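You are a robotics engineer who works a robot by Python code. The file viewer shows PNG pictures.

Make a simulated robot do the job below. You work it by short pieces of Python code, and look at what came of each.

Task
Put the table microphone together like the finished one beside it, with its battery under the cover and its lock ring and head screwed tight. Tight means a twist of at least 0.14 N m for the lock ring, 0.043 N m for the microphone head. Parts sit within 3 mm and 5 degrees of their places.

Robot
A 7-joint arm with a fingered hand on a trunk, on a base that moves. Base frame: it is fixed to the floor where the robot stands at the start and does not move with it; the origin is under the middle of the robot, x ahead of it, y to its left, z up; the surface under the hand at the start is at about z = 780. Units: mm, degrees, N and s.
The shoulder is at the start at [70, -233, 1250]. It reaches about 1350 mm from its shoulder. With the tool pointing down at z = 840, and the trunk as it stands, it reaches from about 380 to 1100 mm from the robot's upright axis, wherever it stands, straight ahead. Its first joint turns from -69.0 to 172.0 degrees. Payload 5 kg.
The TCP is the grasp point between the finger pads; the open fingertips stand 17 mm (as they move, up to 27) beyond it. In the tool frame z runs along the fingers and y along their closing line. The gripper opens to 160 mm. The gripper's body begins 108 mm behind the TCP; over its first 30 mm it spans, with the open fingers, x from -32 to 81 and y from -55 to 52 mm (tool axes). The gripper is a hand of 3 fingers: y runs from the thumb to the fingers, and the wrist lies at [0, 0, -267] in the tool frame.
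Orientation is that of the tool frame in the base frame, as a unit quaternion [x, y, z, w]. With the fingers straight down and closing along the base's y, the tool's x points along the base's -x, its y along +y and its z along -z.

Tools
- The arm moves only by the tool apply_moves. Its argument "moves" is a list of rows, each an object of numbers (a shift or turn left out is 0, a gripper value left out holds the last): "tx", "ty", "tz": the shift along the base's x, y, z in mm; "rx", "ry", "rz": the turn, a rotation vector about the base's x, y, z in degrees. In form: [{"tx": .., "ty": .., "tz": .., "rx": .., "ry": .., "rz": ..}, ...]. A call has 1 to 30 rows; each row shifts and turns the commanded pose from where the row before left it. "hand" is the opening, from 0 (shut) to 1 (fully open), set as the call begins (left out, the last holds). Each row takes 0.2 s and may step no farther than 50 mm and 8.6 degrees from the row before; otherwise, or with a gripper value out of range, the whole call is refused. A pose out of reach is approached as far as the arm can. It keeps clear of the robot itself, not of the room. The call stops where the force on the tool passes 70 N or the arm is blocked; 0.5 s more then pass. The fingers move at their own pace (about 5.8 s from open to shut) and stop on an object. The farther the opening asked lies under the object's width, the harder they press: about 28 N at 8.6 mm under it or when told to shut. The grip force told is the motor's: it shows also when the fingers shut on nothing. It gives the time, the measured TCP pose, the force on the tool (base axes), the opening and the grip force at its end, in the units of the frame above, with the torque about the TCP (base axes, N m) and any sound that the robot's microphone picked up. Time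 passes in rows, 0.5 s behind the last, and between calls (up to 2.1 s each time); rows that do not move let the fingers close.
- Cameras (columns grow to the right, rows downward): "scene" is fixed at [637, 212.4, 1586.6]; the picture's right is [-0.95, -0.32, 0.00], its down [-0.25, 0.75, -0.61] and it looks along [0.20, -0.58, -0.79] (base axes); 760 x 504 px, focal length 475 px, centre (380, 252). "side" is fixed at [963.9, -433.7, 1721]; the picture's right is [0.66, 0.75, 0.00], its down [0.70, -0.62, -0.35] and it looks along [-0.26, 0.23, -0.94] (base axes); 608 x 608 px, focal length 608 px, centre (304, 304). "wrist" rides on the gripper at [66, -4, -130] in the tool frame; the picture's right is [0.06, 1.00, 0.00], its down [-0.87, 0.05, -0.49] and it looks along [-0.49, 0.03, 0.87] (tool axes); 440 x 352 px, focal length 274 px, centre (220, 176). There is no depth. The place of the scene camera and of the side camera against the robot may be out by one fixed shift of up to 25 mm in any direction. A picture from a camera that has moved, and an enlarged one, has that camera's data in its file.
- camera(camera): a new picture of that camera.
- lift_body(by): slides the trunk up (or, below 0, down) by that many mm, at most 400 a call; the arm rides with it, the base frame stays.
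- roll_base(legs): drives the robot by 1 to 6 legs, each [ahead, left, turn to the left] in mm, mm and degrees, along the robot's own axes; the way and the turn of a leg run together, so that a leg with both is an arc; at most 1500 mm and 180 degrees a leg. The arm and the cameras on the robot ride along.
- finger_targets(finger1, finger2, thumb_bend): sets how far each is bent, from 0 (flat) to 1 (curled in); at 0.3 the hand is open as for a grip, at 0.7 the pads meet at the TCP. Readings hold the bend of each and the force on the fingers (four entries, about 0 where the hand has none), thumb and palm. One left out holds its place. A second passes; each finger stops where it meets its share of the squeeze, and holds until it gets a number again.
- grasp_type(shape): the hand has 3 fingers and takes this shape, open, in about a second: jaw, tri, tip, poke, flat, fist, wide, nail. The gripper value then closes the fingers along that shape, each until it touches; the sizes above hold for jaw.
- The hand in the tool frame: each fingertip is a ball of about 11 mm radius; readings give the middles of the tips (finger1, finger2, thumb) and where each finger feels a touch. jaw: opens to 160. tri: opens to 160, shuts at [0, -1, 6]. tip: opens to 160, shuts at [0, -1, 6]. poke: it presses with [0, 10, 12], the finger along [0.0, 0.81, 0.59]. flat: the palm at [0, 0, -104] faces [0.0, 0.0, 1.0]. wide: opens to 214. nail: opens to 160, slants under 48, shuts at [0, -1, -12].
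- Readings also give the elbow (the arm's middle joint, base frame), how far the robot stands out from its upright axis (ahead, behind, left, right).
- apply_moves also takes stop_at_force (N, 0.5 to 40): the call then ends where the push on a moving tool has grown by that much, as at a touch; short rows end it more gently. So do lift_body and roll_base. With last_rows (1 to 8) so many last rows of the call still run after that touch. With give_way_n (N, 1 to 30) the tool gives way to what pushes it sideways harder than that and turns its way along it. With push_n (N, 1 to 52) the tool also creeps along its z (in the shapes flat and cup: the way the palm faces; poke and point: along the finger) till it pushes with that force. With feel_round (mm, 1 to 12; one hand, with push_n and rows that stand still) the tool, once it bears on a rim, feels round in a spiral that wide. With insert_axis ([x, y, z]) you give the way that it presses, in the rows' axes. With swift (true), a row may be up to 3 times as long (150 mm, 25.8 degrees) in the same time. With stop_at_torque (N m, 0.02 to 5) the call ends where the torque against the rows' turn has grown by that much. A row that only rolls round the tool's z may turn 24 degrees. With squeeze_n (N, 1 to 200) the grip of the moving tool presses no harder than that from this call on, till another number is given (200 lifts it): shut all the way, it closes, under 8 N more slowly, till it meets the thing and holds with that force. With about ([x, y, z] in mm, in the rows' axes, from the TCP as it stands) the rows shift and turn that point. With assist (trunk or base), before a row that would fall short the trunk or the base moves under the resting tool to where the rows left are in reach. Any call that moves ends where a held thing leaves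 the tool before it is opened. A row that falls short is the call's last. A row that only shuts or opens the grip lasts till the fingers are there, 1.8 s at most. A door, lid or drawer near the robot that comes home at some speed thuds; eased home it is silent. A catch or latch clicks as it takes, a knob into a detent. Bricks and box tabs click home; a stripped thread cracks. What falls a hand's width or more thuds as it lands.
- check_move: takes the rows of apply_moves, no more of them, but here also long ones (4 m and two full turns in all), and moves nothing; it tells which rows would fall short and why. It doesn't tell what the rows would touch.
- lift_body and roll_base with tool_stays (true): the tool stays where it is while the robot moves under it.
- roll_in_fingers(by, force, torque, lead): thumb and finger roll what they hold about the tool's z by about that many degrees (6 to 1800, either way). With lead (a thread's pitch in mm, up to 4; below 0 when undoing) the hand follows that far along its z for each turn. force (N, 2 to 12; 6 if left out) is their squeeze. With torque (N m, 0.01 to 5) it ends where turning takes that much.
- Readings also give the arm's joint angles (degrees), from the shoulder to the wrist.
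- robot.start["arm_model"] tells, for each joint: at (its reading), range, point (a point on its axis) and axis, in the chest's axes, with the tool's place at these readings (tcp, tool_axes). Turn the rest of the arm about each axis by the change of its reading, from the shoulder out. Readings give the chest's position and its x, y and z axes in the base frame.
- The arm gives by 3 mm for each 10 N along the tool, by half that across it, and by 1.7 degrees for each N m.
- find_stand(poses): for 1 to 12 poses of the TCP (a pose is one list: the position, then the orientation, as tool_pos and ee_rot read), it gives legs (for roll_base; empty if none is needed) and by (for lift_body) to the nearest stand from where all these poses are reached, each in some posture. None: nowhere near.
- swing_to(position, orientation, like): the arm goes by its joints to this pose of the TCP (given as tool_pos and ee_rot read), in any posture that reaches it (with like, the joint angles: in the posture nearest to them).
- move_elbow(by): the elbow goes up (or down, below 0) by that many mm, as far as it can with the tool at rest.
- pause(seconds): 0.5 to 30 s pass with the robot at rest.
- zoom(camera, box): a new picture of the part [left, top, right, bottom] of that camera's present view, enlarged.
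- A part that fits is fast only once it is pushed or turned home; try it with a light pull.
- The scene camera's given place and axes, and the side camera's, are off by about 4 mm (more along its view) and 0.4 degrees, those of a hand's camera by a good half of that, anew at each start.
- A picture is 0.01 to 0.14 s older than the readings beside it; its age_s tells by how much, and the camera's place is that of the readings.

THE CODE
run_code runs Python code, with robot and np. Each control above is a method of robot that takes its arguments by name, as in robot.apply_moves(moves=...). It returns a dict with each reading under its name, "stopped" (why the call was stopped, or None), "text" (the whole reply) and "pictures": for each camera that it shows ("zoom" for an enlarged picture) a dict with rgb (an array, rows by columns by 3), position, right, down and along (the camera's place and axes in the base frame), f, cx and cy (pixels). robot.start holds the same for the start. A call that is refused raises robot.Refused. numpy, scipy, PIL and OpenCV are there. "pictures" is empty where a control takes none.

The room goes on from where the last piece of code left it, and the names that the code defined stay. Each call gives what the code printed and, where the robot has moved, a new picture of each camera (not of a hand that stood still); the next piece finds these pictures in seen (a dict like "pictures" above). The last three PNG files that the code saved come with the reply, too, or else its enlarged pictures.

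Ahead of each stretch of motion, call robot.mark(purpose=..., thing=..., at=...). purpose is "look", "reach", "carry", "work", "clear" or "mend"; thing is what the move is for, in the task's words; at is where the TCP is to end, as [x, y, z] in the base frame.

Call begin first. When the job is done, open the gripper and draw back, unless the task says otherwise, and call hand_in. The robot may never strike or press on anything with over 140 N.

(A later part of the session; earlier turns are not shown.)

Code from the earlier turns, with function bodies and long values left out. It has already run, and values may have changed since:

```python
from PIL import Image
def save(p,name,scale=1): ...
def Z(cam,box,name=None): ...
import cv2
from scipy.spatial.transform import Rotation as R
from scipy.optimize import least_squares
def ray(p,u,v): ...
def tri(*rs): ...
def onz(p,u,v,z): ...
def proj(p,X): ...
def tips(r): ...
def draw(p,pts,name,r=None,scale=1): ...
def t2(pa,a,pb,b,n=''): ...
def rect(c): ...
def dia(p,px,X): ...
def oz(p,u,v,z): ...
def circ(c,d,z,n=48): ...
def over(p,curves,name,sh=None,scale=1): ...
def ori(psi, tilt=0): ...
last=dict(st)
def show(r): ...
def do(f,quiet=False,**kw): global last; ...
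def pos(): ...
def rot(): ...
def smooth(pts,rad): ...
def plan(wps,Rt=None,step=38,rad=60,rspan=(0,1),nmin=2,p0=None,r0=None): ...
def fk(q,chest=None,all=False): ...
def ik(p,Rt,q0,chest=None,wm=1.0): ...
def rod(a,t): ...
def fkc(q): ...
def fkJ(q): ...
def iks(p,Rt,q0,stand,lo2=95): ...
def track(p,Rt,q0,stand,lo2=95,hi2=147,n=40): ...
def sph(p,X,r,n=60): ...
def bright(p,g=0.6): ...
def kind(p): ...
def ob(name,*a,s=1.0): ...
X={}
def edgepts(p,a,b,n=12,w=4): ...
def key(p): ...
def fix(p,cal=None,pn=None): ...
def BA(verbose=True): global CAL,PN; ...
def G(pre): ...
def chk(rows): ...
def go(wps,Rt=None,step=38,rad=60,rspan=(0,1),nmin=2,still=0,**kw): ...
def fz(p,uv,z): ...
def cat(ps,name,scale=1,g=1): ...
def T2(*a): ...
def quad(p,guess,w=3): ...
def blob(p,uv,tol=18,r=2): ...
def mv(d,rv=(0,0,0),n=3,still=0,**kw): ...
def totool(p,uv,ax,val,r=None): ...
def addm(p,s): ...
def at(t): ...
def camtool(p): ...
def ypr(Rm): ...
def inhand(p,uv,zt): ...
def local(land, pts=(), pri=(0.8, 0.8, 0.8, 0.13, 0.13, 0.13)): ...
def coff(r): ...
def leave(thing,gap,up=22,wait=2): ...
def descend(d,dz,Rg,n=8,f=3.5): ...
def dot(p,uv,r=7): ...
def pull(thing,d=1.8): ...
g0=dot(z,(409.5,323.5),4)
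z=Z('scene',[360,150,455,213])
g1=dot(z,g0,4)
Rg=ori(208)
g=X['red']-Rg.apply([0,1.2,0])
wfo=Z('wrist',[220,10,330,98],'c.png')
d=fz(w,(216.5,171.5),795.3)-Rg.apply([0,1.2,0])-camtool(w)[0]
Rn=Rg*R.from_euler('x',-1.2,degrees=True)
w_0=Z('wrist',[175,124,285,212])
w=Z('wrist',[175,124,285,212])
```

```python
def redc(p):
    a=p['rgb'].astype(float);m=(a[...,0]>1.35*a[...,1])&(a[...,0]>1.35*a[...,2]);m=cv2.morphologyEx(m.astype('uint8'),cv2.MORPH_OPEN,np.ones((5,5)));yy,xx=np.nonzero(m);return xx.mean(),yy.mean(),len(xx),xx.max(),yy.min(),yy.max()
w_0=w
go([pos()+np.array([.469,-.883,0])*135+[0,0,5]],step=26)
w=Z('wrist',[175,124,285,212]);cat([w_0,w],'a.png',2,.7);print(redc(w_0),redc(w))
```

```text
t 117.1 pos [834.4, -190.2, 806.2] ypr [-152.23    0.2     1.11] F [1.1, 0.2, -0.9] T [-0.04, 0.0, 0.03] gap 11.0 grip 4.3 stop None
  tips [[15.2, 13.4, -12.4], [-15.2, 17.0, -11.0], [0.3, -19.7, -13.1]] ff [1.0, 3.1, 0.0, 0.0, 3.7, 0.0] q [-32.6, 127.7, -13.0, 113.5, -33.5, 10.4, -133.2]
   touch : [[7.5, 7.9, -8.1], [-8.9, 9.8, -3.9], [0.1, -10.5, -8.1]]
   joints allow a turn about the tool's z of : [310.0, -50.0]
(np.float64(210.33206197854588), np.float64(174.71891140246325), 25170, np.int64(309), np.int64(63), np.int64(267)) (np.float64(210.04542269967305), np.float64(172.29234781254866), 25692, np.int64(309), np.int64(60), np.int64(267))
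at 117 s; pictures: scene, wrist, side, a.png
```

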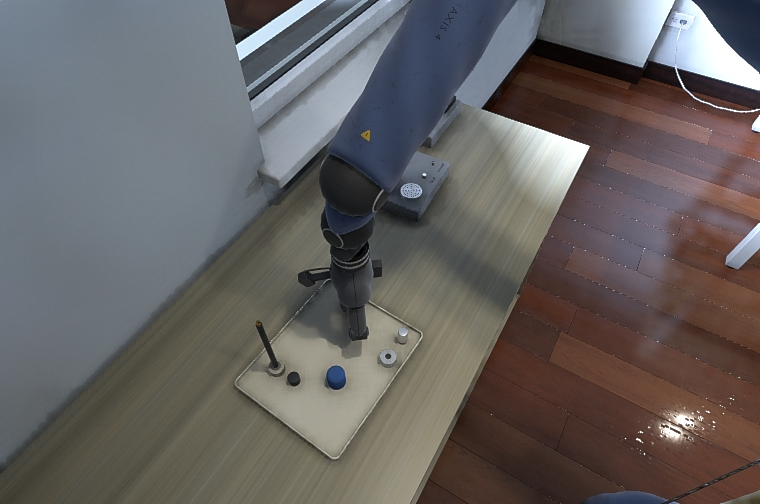

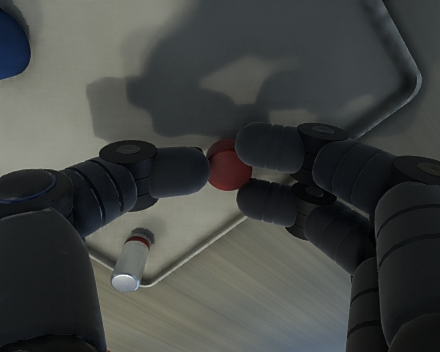

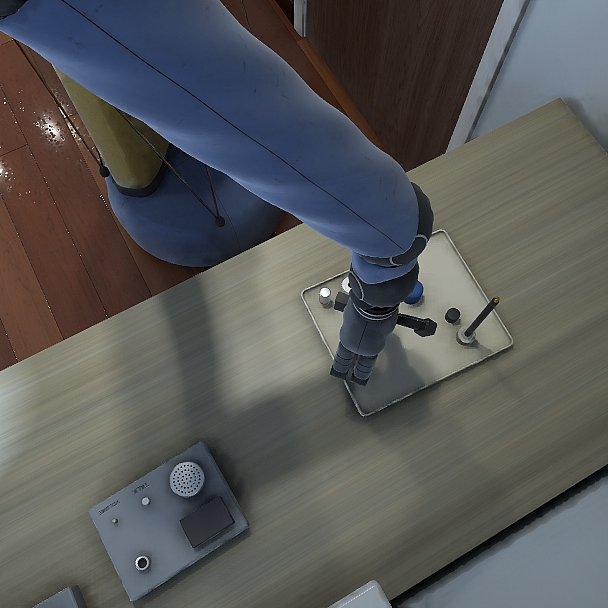

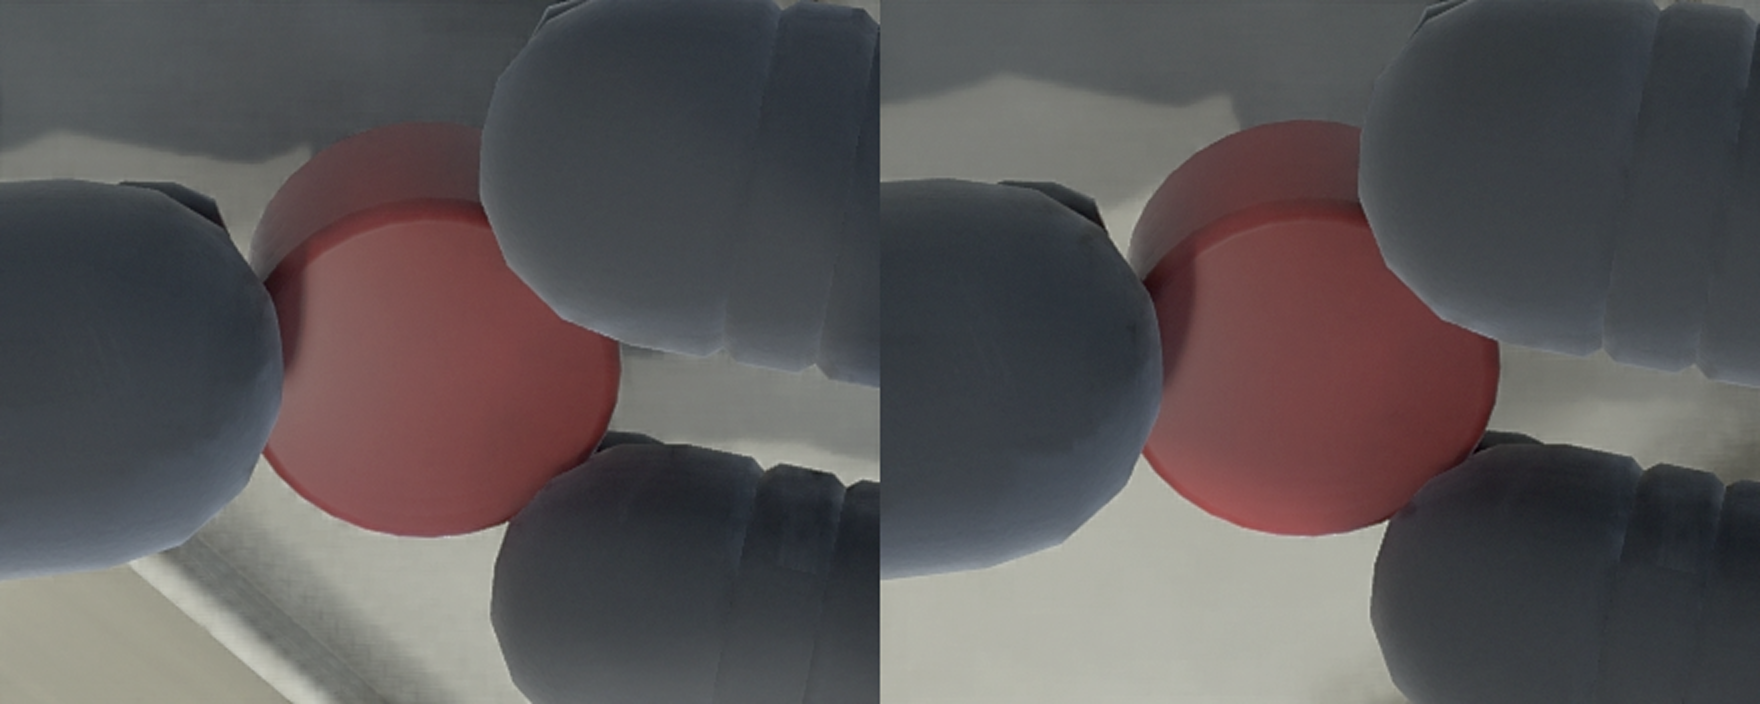

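```python
def cfit(Pn):
    Pn=np.array(Pn);A=np.c_[2*Pn[:,:2],np.ones(len(Pn))];s=np.linalg.lstsq(A,(Pn[:,:2]**2).sum(1),rcond=None)[0];r=np.sqrt(s[2]+s[0]**2+s[1]**2)
    print('circle',s[:2],'d',round(2*r,2),'res',np.linalg.norm(Pn[:,:2]-s[:2],axis=1)-r);return np.r_[s[:2],Pn[0,2]]
rpts=np.array([(620,372),(430,537),(265,455),(430,199),(300,249),(590,462)])/2
gh=cfit([inhand(w,uv,-6.8) for uv in rpts])
Rg=ori(80)*R.from_euler('x',-1.2,degrees=True)
BI=np.array([-.8,1.6,0])
t=X['talk']+BI-Rg.apply(gh);t[2]=839
go([[835,-330,850],[t[0],t[1]+2,853],t],Rg,step=32,rad=30,rspan=(.05,.9))
w=Z('wrist',[175,124,285,212]);print(redc(w));addm(w,last)
z=Z('scene',[385,135,465,188]);save(bright(z,.7),'b.png',2)
print(t,camtool(w)[0],proj(fix(seen['wrist']|{k:w[k] for k in('position','right','down','along')}),np.array([X['vol'],X['socket']])))
```

```text
circle [-2.38  1.47] d 24.24 res [-0.12 -0.    0.    0.1  -0.07  0.09]
t 121.8 pos [804.8, -572.8, 839.2] ypr [80.02  0.13  1.45] F [-0.2, 0.1, -0.1] T [0.02, -0.01, 0.02] gap 11.1 grip 3.2 stop None
  tips [[15.2, 13.4, -12.4], [-15.2, 17.0, -11.0], [0.3, -19.7, -13.1]] ff [0.9, 3.4, 0.0, 0.1, 3.8, 0.1] q [11.4, 119.6, -63.1, 98.0, -38.7, 23.4, -43.8]
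   touch : [[9.3, 8.0, -8.3], [-9.0, 9.8, -2.8], [0.8, -11.4, -7.8]]
   joints allow a turn about the tool's z of : [230.0, -170.0]
(np.float64(208.90938285935383), np.float64(171.9037724898433), 25845, np.int64(308), np.int64(61), np.int64(268))
[ 805.76 -573.61  839.  ] [ 805.43 -574.35  839.25] [[231.64  62.72]
 [ 85.06  79.41]]
at 122 s; pictures: scene, wrist, side, b.png
```

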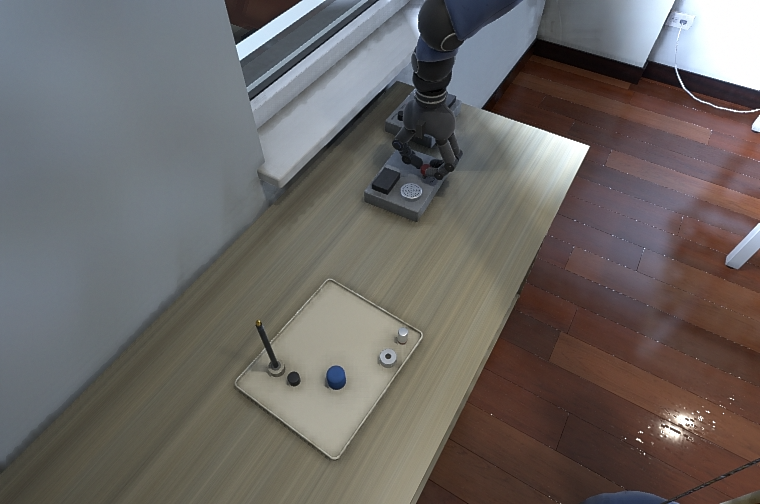

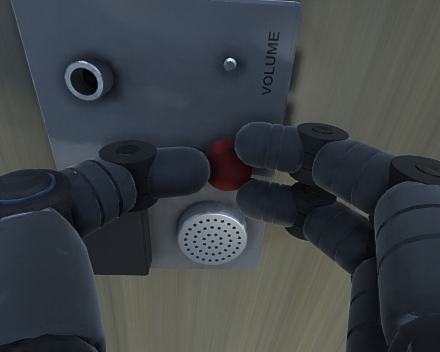

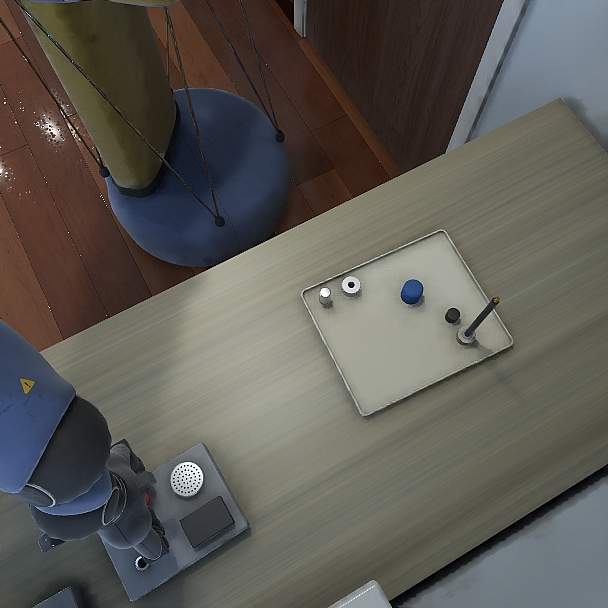

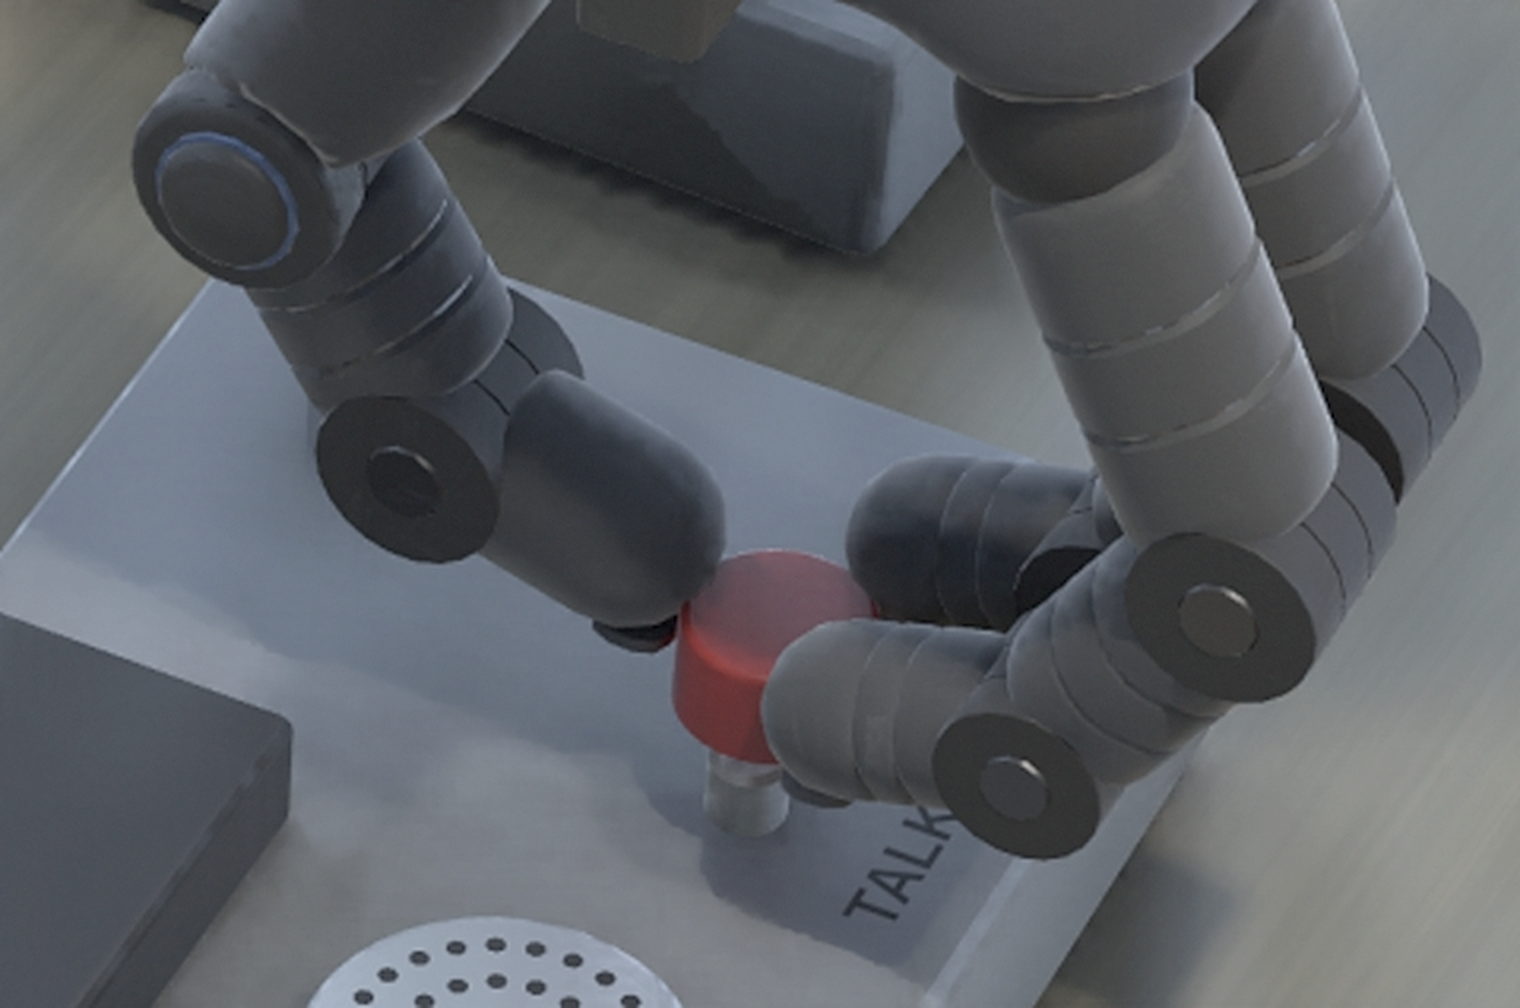

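```python
wv=Z('wrist',[190,32,270,96]);ws=Z('wrist',[45,47,125,111]);wgr=Z('wrist',[168,200,258,272]);cat([ws,wv,wgr],'c.png',1,.8)
zk=Z('scene',[405,155,447,183]);save(bright(zk,.7),'b.png',1);save(bright(w,.6),'a.png',2)
```

```text
at 122 s; pictures: c.png, b.png, a.png
```

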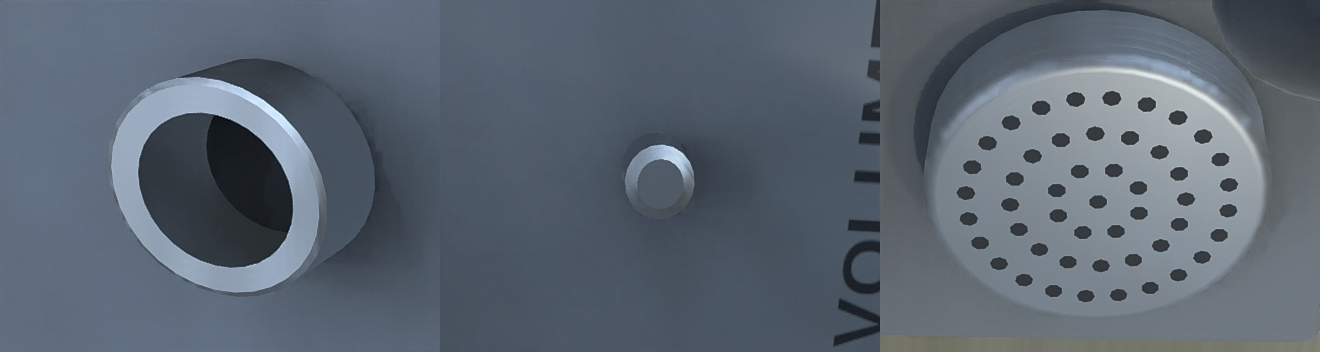

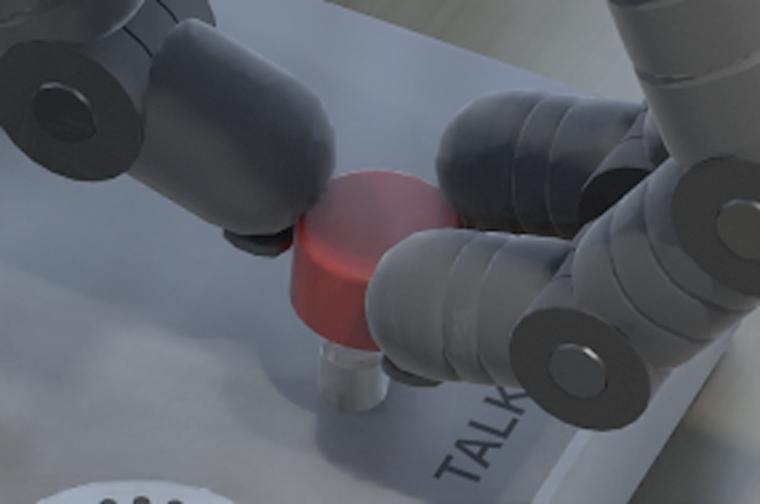

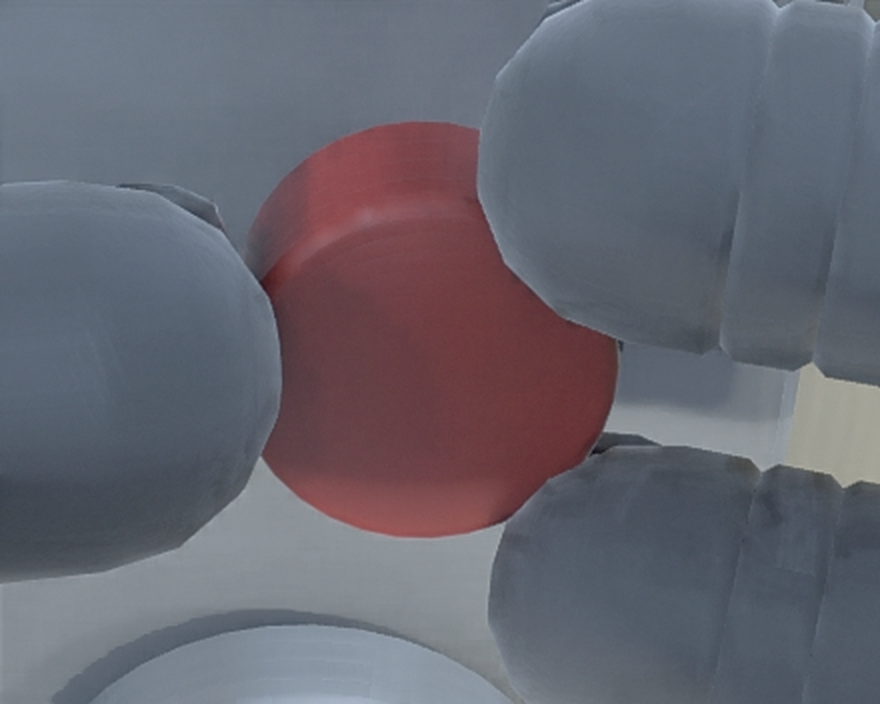

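```python
def sil(p,uv,c,ax,r,h,rt=1.0,rb=0.3):
    # signed distance from the ray to a rounded cylinder (c = bottom centre)
    o,d=ray(p,*uv);t0=(c+ax*h/2-o)@d;S=max(r,h)*1.6;t=t0+np.linspace(-S,S,801);Q=o+t[:,None]*d-c
    a=Q@ax;rho=np.linalg.norm(Q-a[:,None]*ax,axis=1);e=np.where(a>h/2,rt,rb)
    dx=rho-(r-e);dy=np.abs(a-h/2)-(h/2-e)
    return (np.hypot(np.maximum(dx,0),np.maximum(dy,0))+np.minimum(np.maximum(dx,dy),0)-e).min()
def fitcyl(obs,c0,r,h,rt=1.0,rb=.3,sr=.2,sh=.3,stilt=5,sz=2):
    F={id(p):fix(p) for p,_ in obs}
    def f(x):
        ax=np.r_[np.tan(np.radians(x[3:5])),1];ax/=np.linalg.norm(ax)
        return np.r_[[sil(F[id(p)],uv,x[:3],ax,x[5],x[6],rt,rb)/.12 for p,L in obs for uv in L],(x[5]-r)/sr,(x[6]-h)/sh,x[3:5]/stilt,(x[2]-c0[2])/sz]
    x0=np.r_[c0,0,0,r,h];s=least_squares(lambda y:f(x0+y-1),np.ones(7),diff_step=1e-2);x=x0+s.x-1
    print('bottom',x[:3],'lean x,y',x[3:5],'d',round(2*x[5],2),'h',round(x[6],2),'res',s.fun[:-5]*.12);return x
su=np.array([216,190.]);vu=blob(wv,(220,185),8)[0];gu=dot(wgr,(218,202),12);print(vu,gu)
ob('socket',ws,su,s=3);ob('vol',wv,vu,s=2)
local([(ws,su,X['socket']),(wv,vu,X['vol'])],[[(wgr,gu),(Z('scene',[360,150,455,213]),g1)]])
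x=fitcyl([(w,np.array([(619,372),(600,440),(430,537),(500,524),(345,522),(265,460),(248,255),(275,195),(335,143),(420,121),(475,128)])/2),(zk,[(383,169),(340,177),(430,183),(462,220),(293,255),(290,292),(303,324),(330,343),(365,351)])],np.r_[X['talk'][:2],835],12,12.3)
print('need',X['talk']-x[:3])
```

```text
[219.31 186.44] [218.2  201.97]
pn [ 0.65 -0.81 -0.76  0.07  0.05 -0.05] res [-0.03  0.87  0.44 -1.18 -0.25  0.06  0.5   0.16]
bottom [ 803.75 -574.3   836.09] lean x,y [1.74 1.93] d 24.17 h 12.74 res [ 0.09  0.08 -0.03  0.04 -0.1  -0.25 -0.31 -0.21 -0.01  0.12  0.11  0.29  0.12 -0.03 -0.3   0.07  0.3   0.23  0.08 -0.17]
need [ 1.92  1.66 -8.62]
at 122 s; pictures: 231_zoom.png
```

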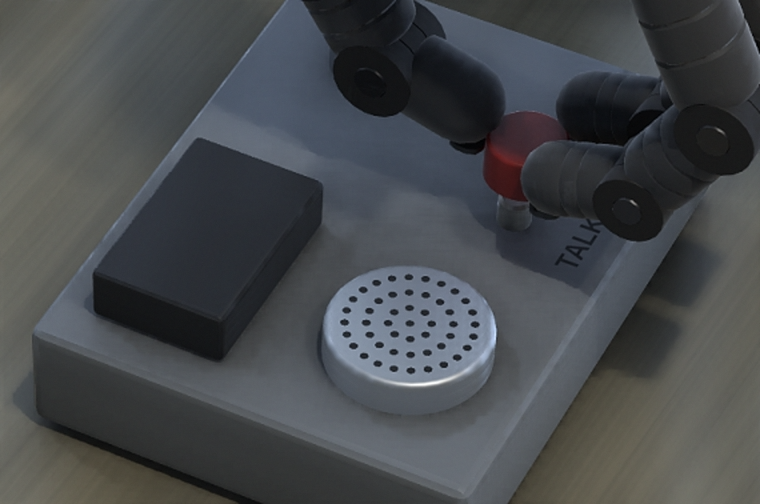

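```python
X['gtop']=T2(wgr,gu,z,dot(z,proj(fix(z),np.r_[X['spk'][:2],830]),4)) if False else None
do(robot.apply_moves,moves=[dict(tx=.85,ty=.75,tz=-1.5,rx=.7,ry=-.7)]*2+[dict(tz=-1.5)]*13,stop_at_force=8)
w=Z('wrist',[175,124,285,212]);print(redc(w))
z=Z('scene',[385,135,465,188]);save(bright(z,.7),'b.png',2)
```

```text
t 125.2 pos [807.2, -572.1, 823.0] ypr [80.09 -1.59  0.46] F [-0.4, -1.8, 2.8] T [-0.01, 0.01, 0.01] gap 11.3 grip 5.1 stop stopped in row 15: the force on the tool changed by as much as was asked; the commanded pose now lies on the row's line, as far along as the tool got
  tips [[15.2, 13.4, -12.4], [-14.5, 16.6, -12.3], [0.4, -18.9, -13.2]] ff [3.0, 4.0, 0.0, 0.0, 5.0, 0.0] q [12.7, 118.5, -65.0, 97.8, -36.3, 22.6, -43.7]
   touch : [[8.8, 7.7, -7.5], [-9.4, 10.5, -4.3], [-0.1, -11.8, -8.8]]
   joints allow a turn about the tool's z of : [230.0, -170.0]
   stopped in row 15 : the force on the tool changed by as much as was asked; the commanded pose now lies on the row's line, as far along as the tool got
(np.float64(210.80939226519337), np.float64(174.1851217804062), 25702, np.int64(310), np.int64(61), np.int64(270))
at 125 s; pictures: scene, wrist, side, b.png
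```

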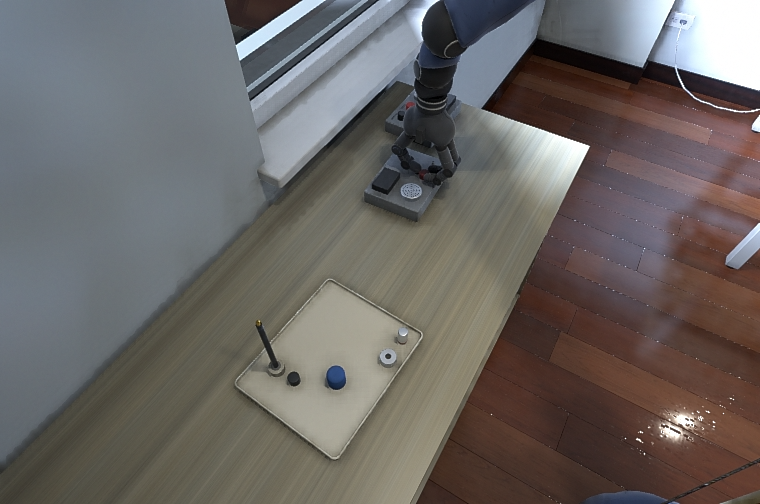

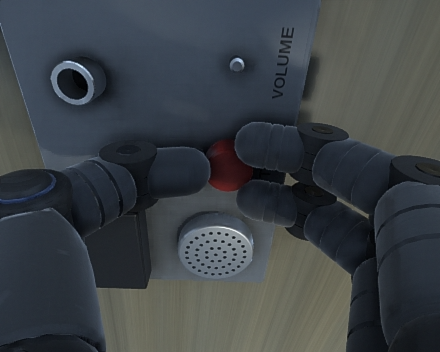

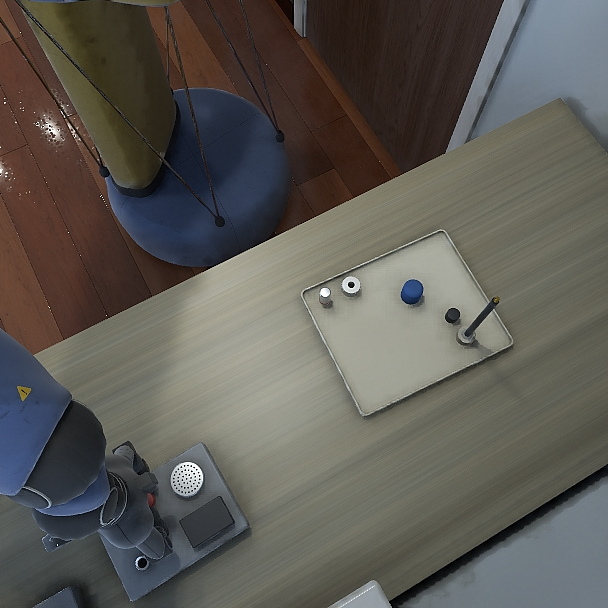

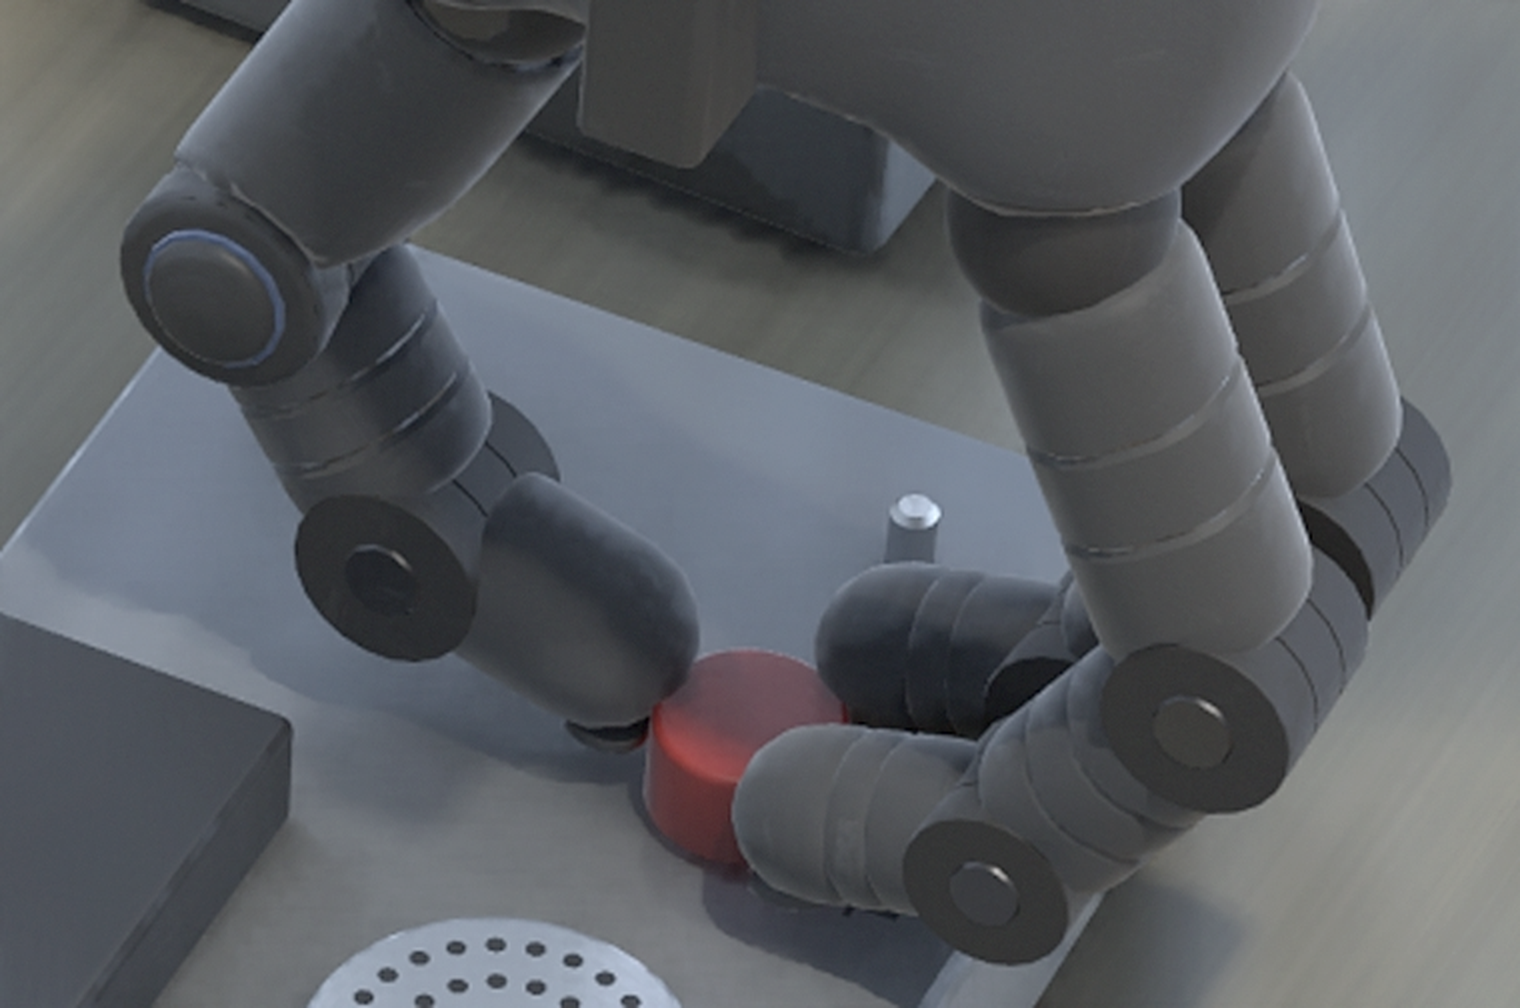

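```python
robot.mark(purpose='work',thing='talk key',at=list(pos()+[0,0,-1]))
z_0=z
do(robot.apply_moves,moves=[dict(tz=-1.2)]*8,stop_at_force=17,squeeze_n=9)
w=Z('wrist',[175,124,285,212]);print(redc(w))
z=Z('scene',[385,135,465,188]);save(bright(z,.7),'b.png',2);print(redc(z_0),redc(z))
```

```text
t 127.2 pos [806.6, -572.6, 820.0] ypr [80.09 -1.59  0.46] F [-1.1, 0.1, 16.6] T [0.06, 0.04, -0.04] gap 13.1 grip 9.3 stop None
  tips [[15.7, 13.9, -12.5], [-14.5, 16.6, -12.3], [0.0, -19.0, -14.1]] ff [8.3, 9.5, 0.1, 0.1, 13.2, 0.0] q [12.6, 118.1, -65.1, 97.3, -36.1, 22.6, -43.8]
   touch : [[9.3, 6.4, -5.9], [-9.1, 10.8, -4.8], [0.7, -10.5, -10.8]]
   joints allow a turn about the tool's z of : [230.0, -170.0]
   heard : snap
(np.float64(211.84906020054137), np.float64(183.62194517518776), 26229, np.int64(311), np.int64(69), np.int64(280))
(np.float64(349.2480670103093), np.float64(388.2055412371134), 3104, np.int64(424), np.int64(350), np.int64(432)) (np.float64(352.15623023402907), np.float64(391.39595192915874), 3162, np.int64(426), np.int64(355), np.int64(436))
at 127 s; pictures: scene, wrist, side, b.png
```

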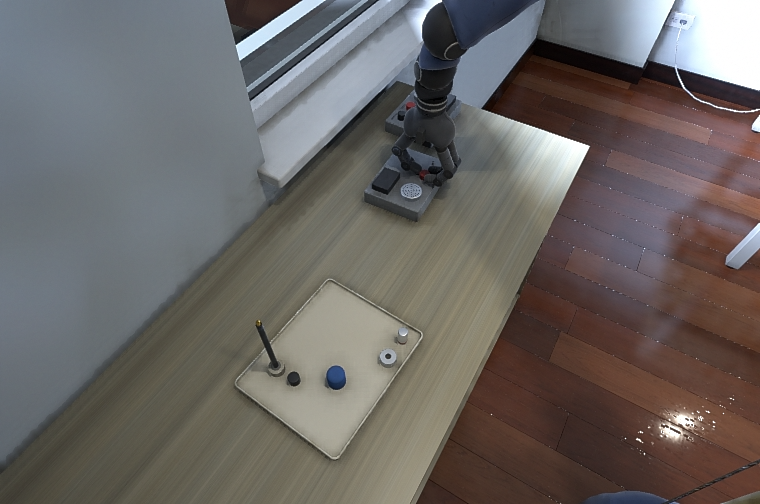

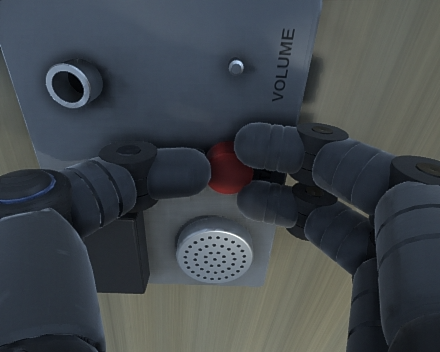

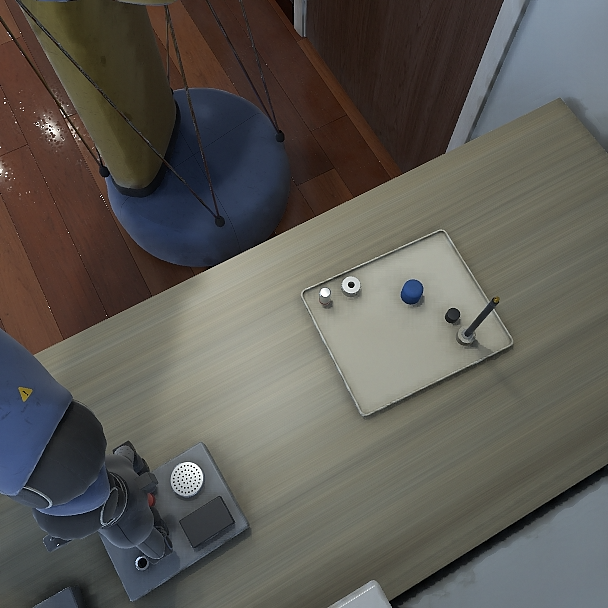

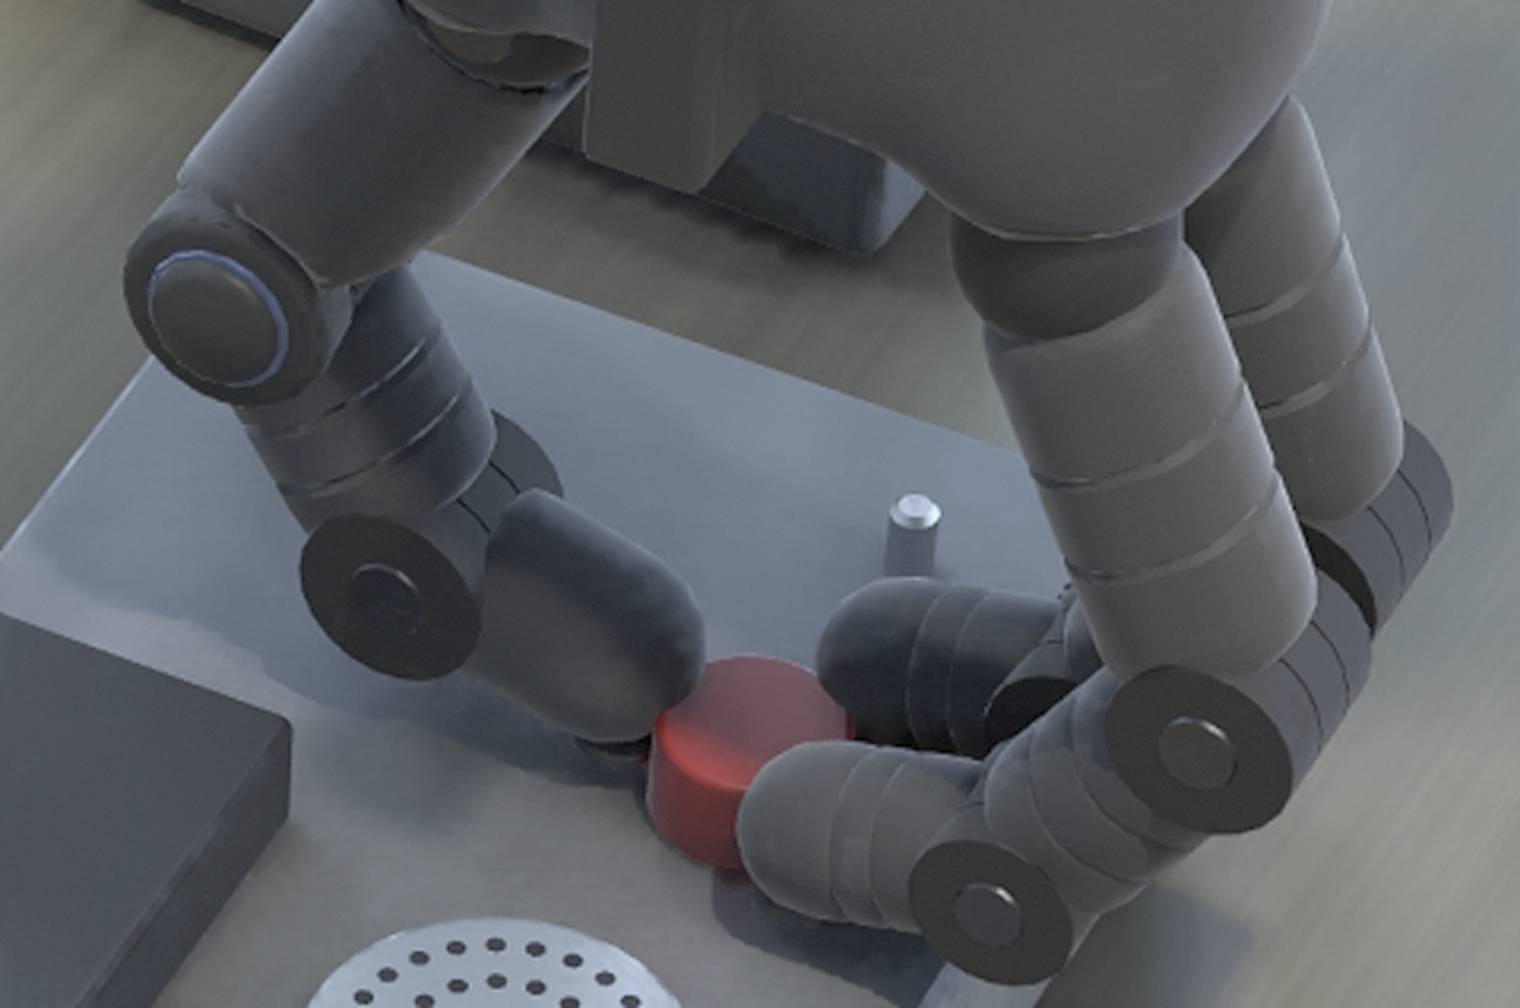

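```python
r=pull('talk key',9.8)
z_0=z;z=Z('scene',[385,135,465,188]);print(redc(z_0),redc(z))
assert abs(redc(z)[4]-redc(z_0)[4])<4
leave('talk key',26,up=26)
Rg=ori(80);g=np.r_[X['stembot'][:2]+[0,.3],896]-Rg.apply([7.5,-.6,0])
robot.mark(purpose='reach',thing='gooseneck',at=list(g))
go([[808,-566,885],[835,-480,896]],Rg,step=34,rad=30)
do(robot.grasp_type,shape='jaw',quiet=True)
go([g+Rg.apply([110,0,0]),g+Rg.apply([5,0,0])],Rg,step=26,rad=60,hand=28/160,squeeze_n=200)
w=Z('wrist',[110,0,330,176]);w2_=Z('wrist',[110,176,330,352]);addm(w,last)
s=Z('side',[420,260,540,380],'b.png');z=Z('scene',[205,280,340,385],'c.png')
print(g,camtool(w)[0])
Image.fromarray(np.vstack([bright(w,.7)['rgb'],bright(w2_,.7)['rgb']])).save('a.png')
```

```text
t 128.5 pos [807.4, -573.4, 821.8] ypr [80.09 -1.59  0.46] F [-0.4, -0.6, -1.4] T [-0.02, -0.01, 0.03] gap 10.9 grip 8.6 stop None
  tips [[14.6, 12.9, -12.1], [-14.6, 17.6, -11.4], [0.0, -19.0, -14.1]] ff [5.1, 5.5, 0.0, 0.0, 6.5, 0.0] q [12.7, 118.5, -65.1, 97.8, -36.2, 22.6, -43.7]
   mean force : [-0.7, -0.6, -0.57]
   touch : [[9.4, 7.3, -6.2], [-8.5, 9.7, -3.3], [-0.1, -10.4, -10.2]]
   joints allow a turn about the tool's z of : [230.0, -170.0]
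(np.float64(352.15623023402907), np.float64(391.39595192915874), 3162, np.int64(426), np.int64(355), np.int64(436)) (np.float64(354.7572670062931), np.float64(389.04105483967635), 3337, np.int64(425), np.int64(354), np.int64(435))
t 132.6 pos [834.3, -477.4, 895.4] ypr [80.02 -0.09 -0.07] F [-0.6, 0.0, -0.2] T [-0.01, -0.02, -0.03] gap 24.8 grip 0.0 stop None
  tips [[15.0, 24.2, -11.9], [-15.0, 24.1, -12.0], [0.0, -24.9, -13.6]] ff [0.0, 0.0, 0.0, 0.1, 0.1, 0.1] q [9.4, 121.8, -50.9, 103.6, -44.7, 21.8, -36.9]
   joints allow a turn about the tool's z of : [220.0, -160.0]
t 137.9 pos [930.5, -48.5, 897.5] ypr [79.93  0.34  0.13] F [-0.5, 0.5, 0.1] T [0.01, 0.0, -0.04] gap 27.8 grip 0.1 stop None
  tips [[15.3, 24.8, 6.6], [-14.9, 24.0, 5.6], [-0.2, -26.1, 5.9]] ff [0.0, 0.0, 0.0, 0.1, 0.0, 0.0] q [-42.4, 128.8, 14.4, 99.7, -51.6, 21.4, -5.5]
   joints allow a turn about the tool's z of : [180.0, -180.0]
[930.49 -44.06 896.  ] [930.36 -48.36 896.35]
at 138 s; pictures: scene, wrist, side, b.png, c.png, a.png
```

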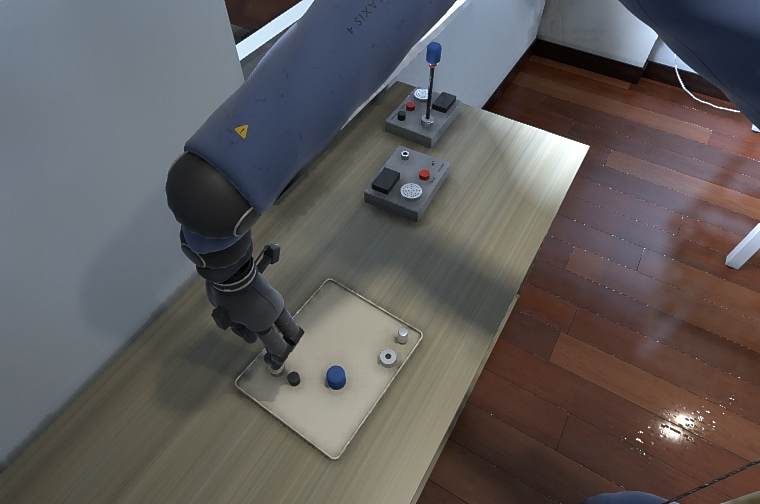

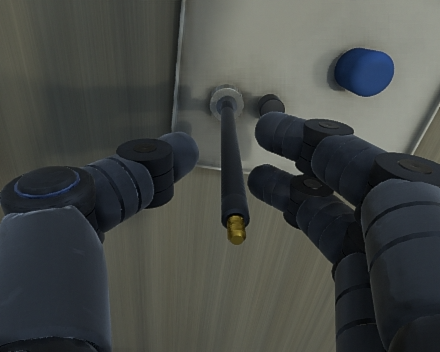

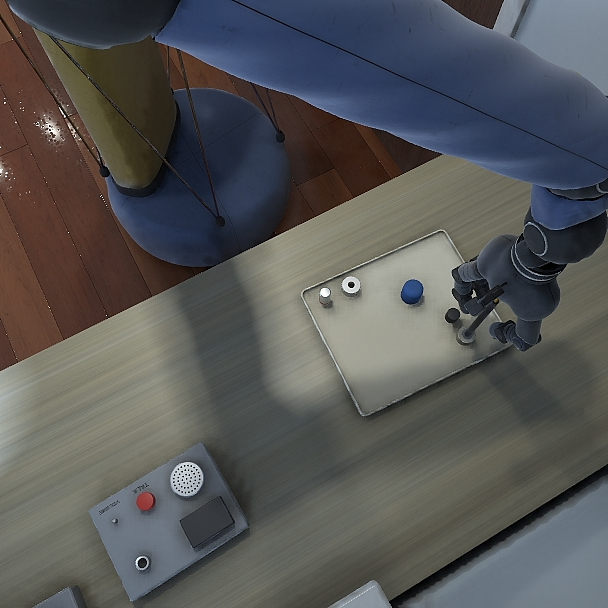

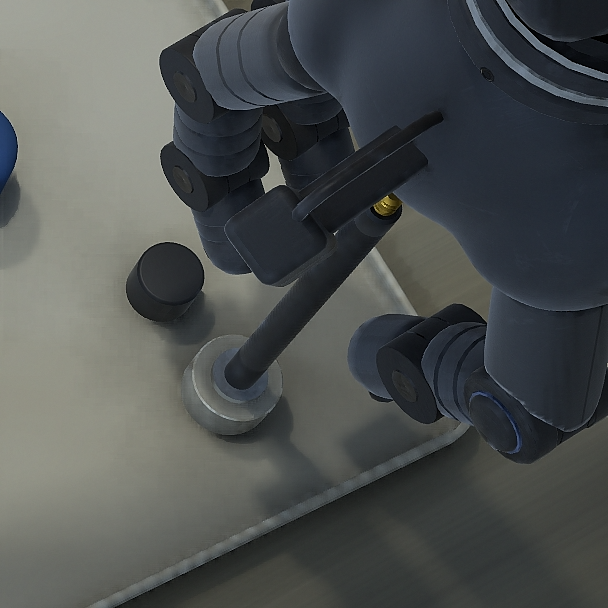

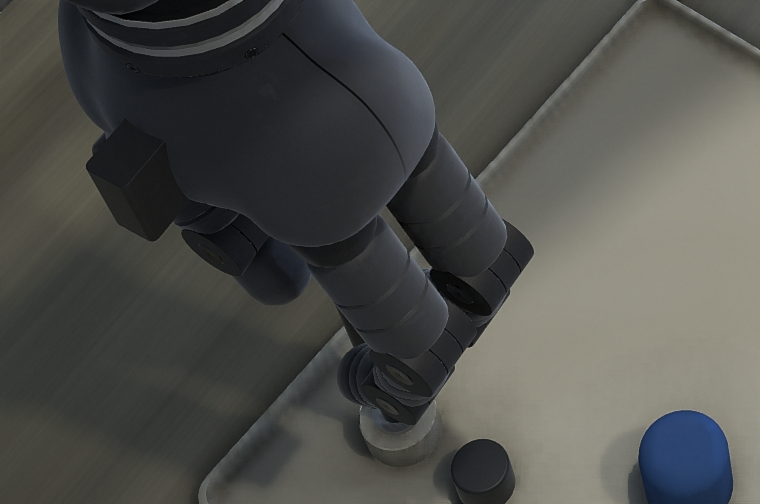

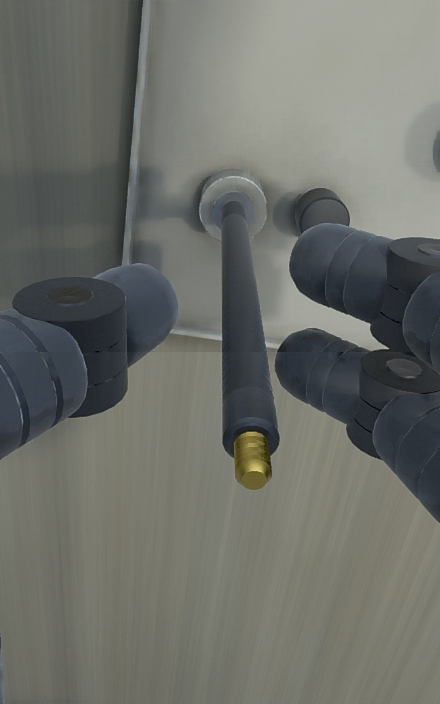

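```python
wA=Z('wrist',[190,72,280,144]);wB=Z('wrist',[190,185,280,257]);cat([wA,wB],'a.png',2,.7)
print(proj(fix(wA),X['stembot'])*2,proj(fix(wB),X['stemtop'])*2)
zBase=Z('scene',[345,142,471,226],'b.png');sBase=Z('side',[80,430,260,608],'c.png')
```

```text
[335.85 333.58] [392.58 494.65]
at 138 s; pictures: a.png, b.png, c.png
```

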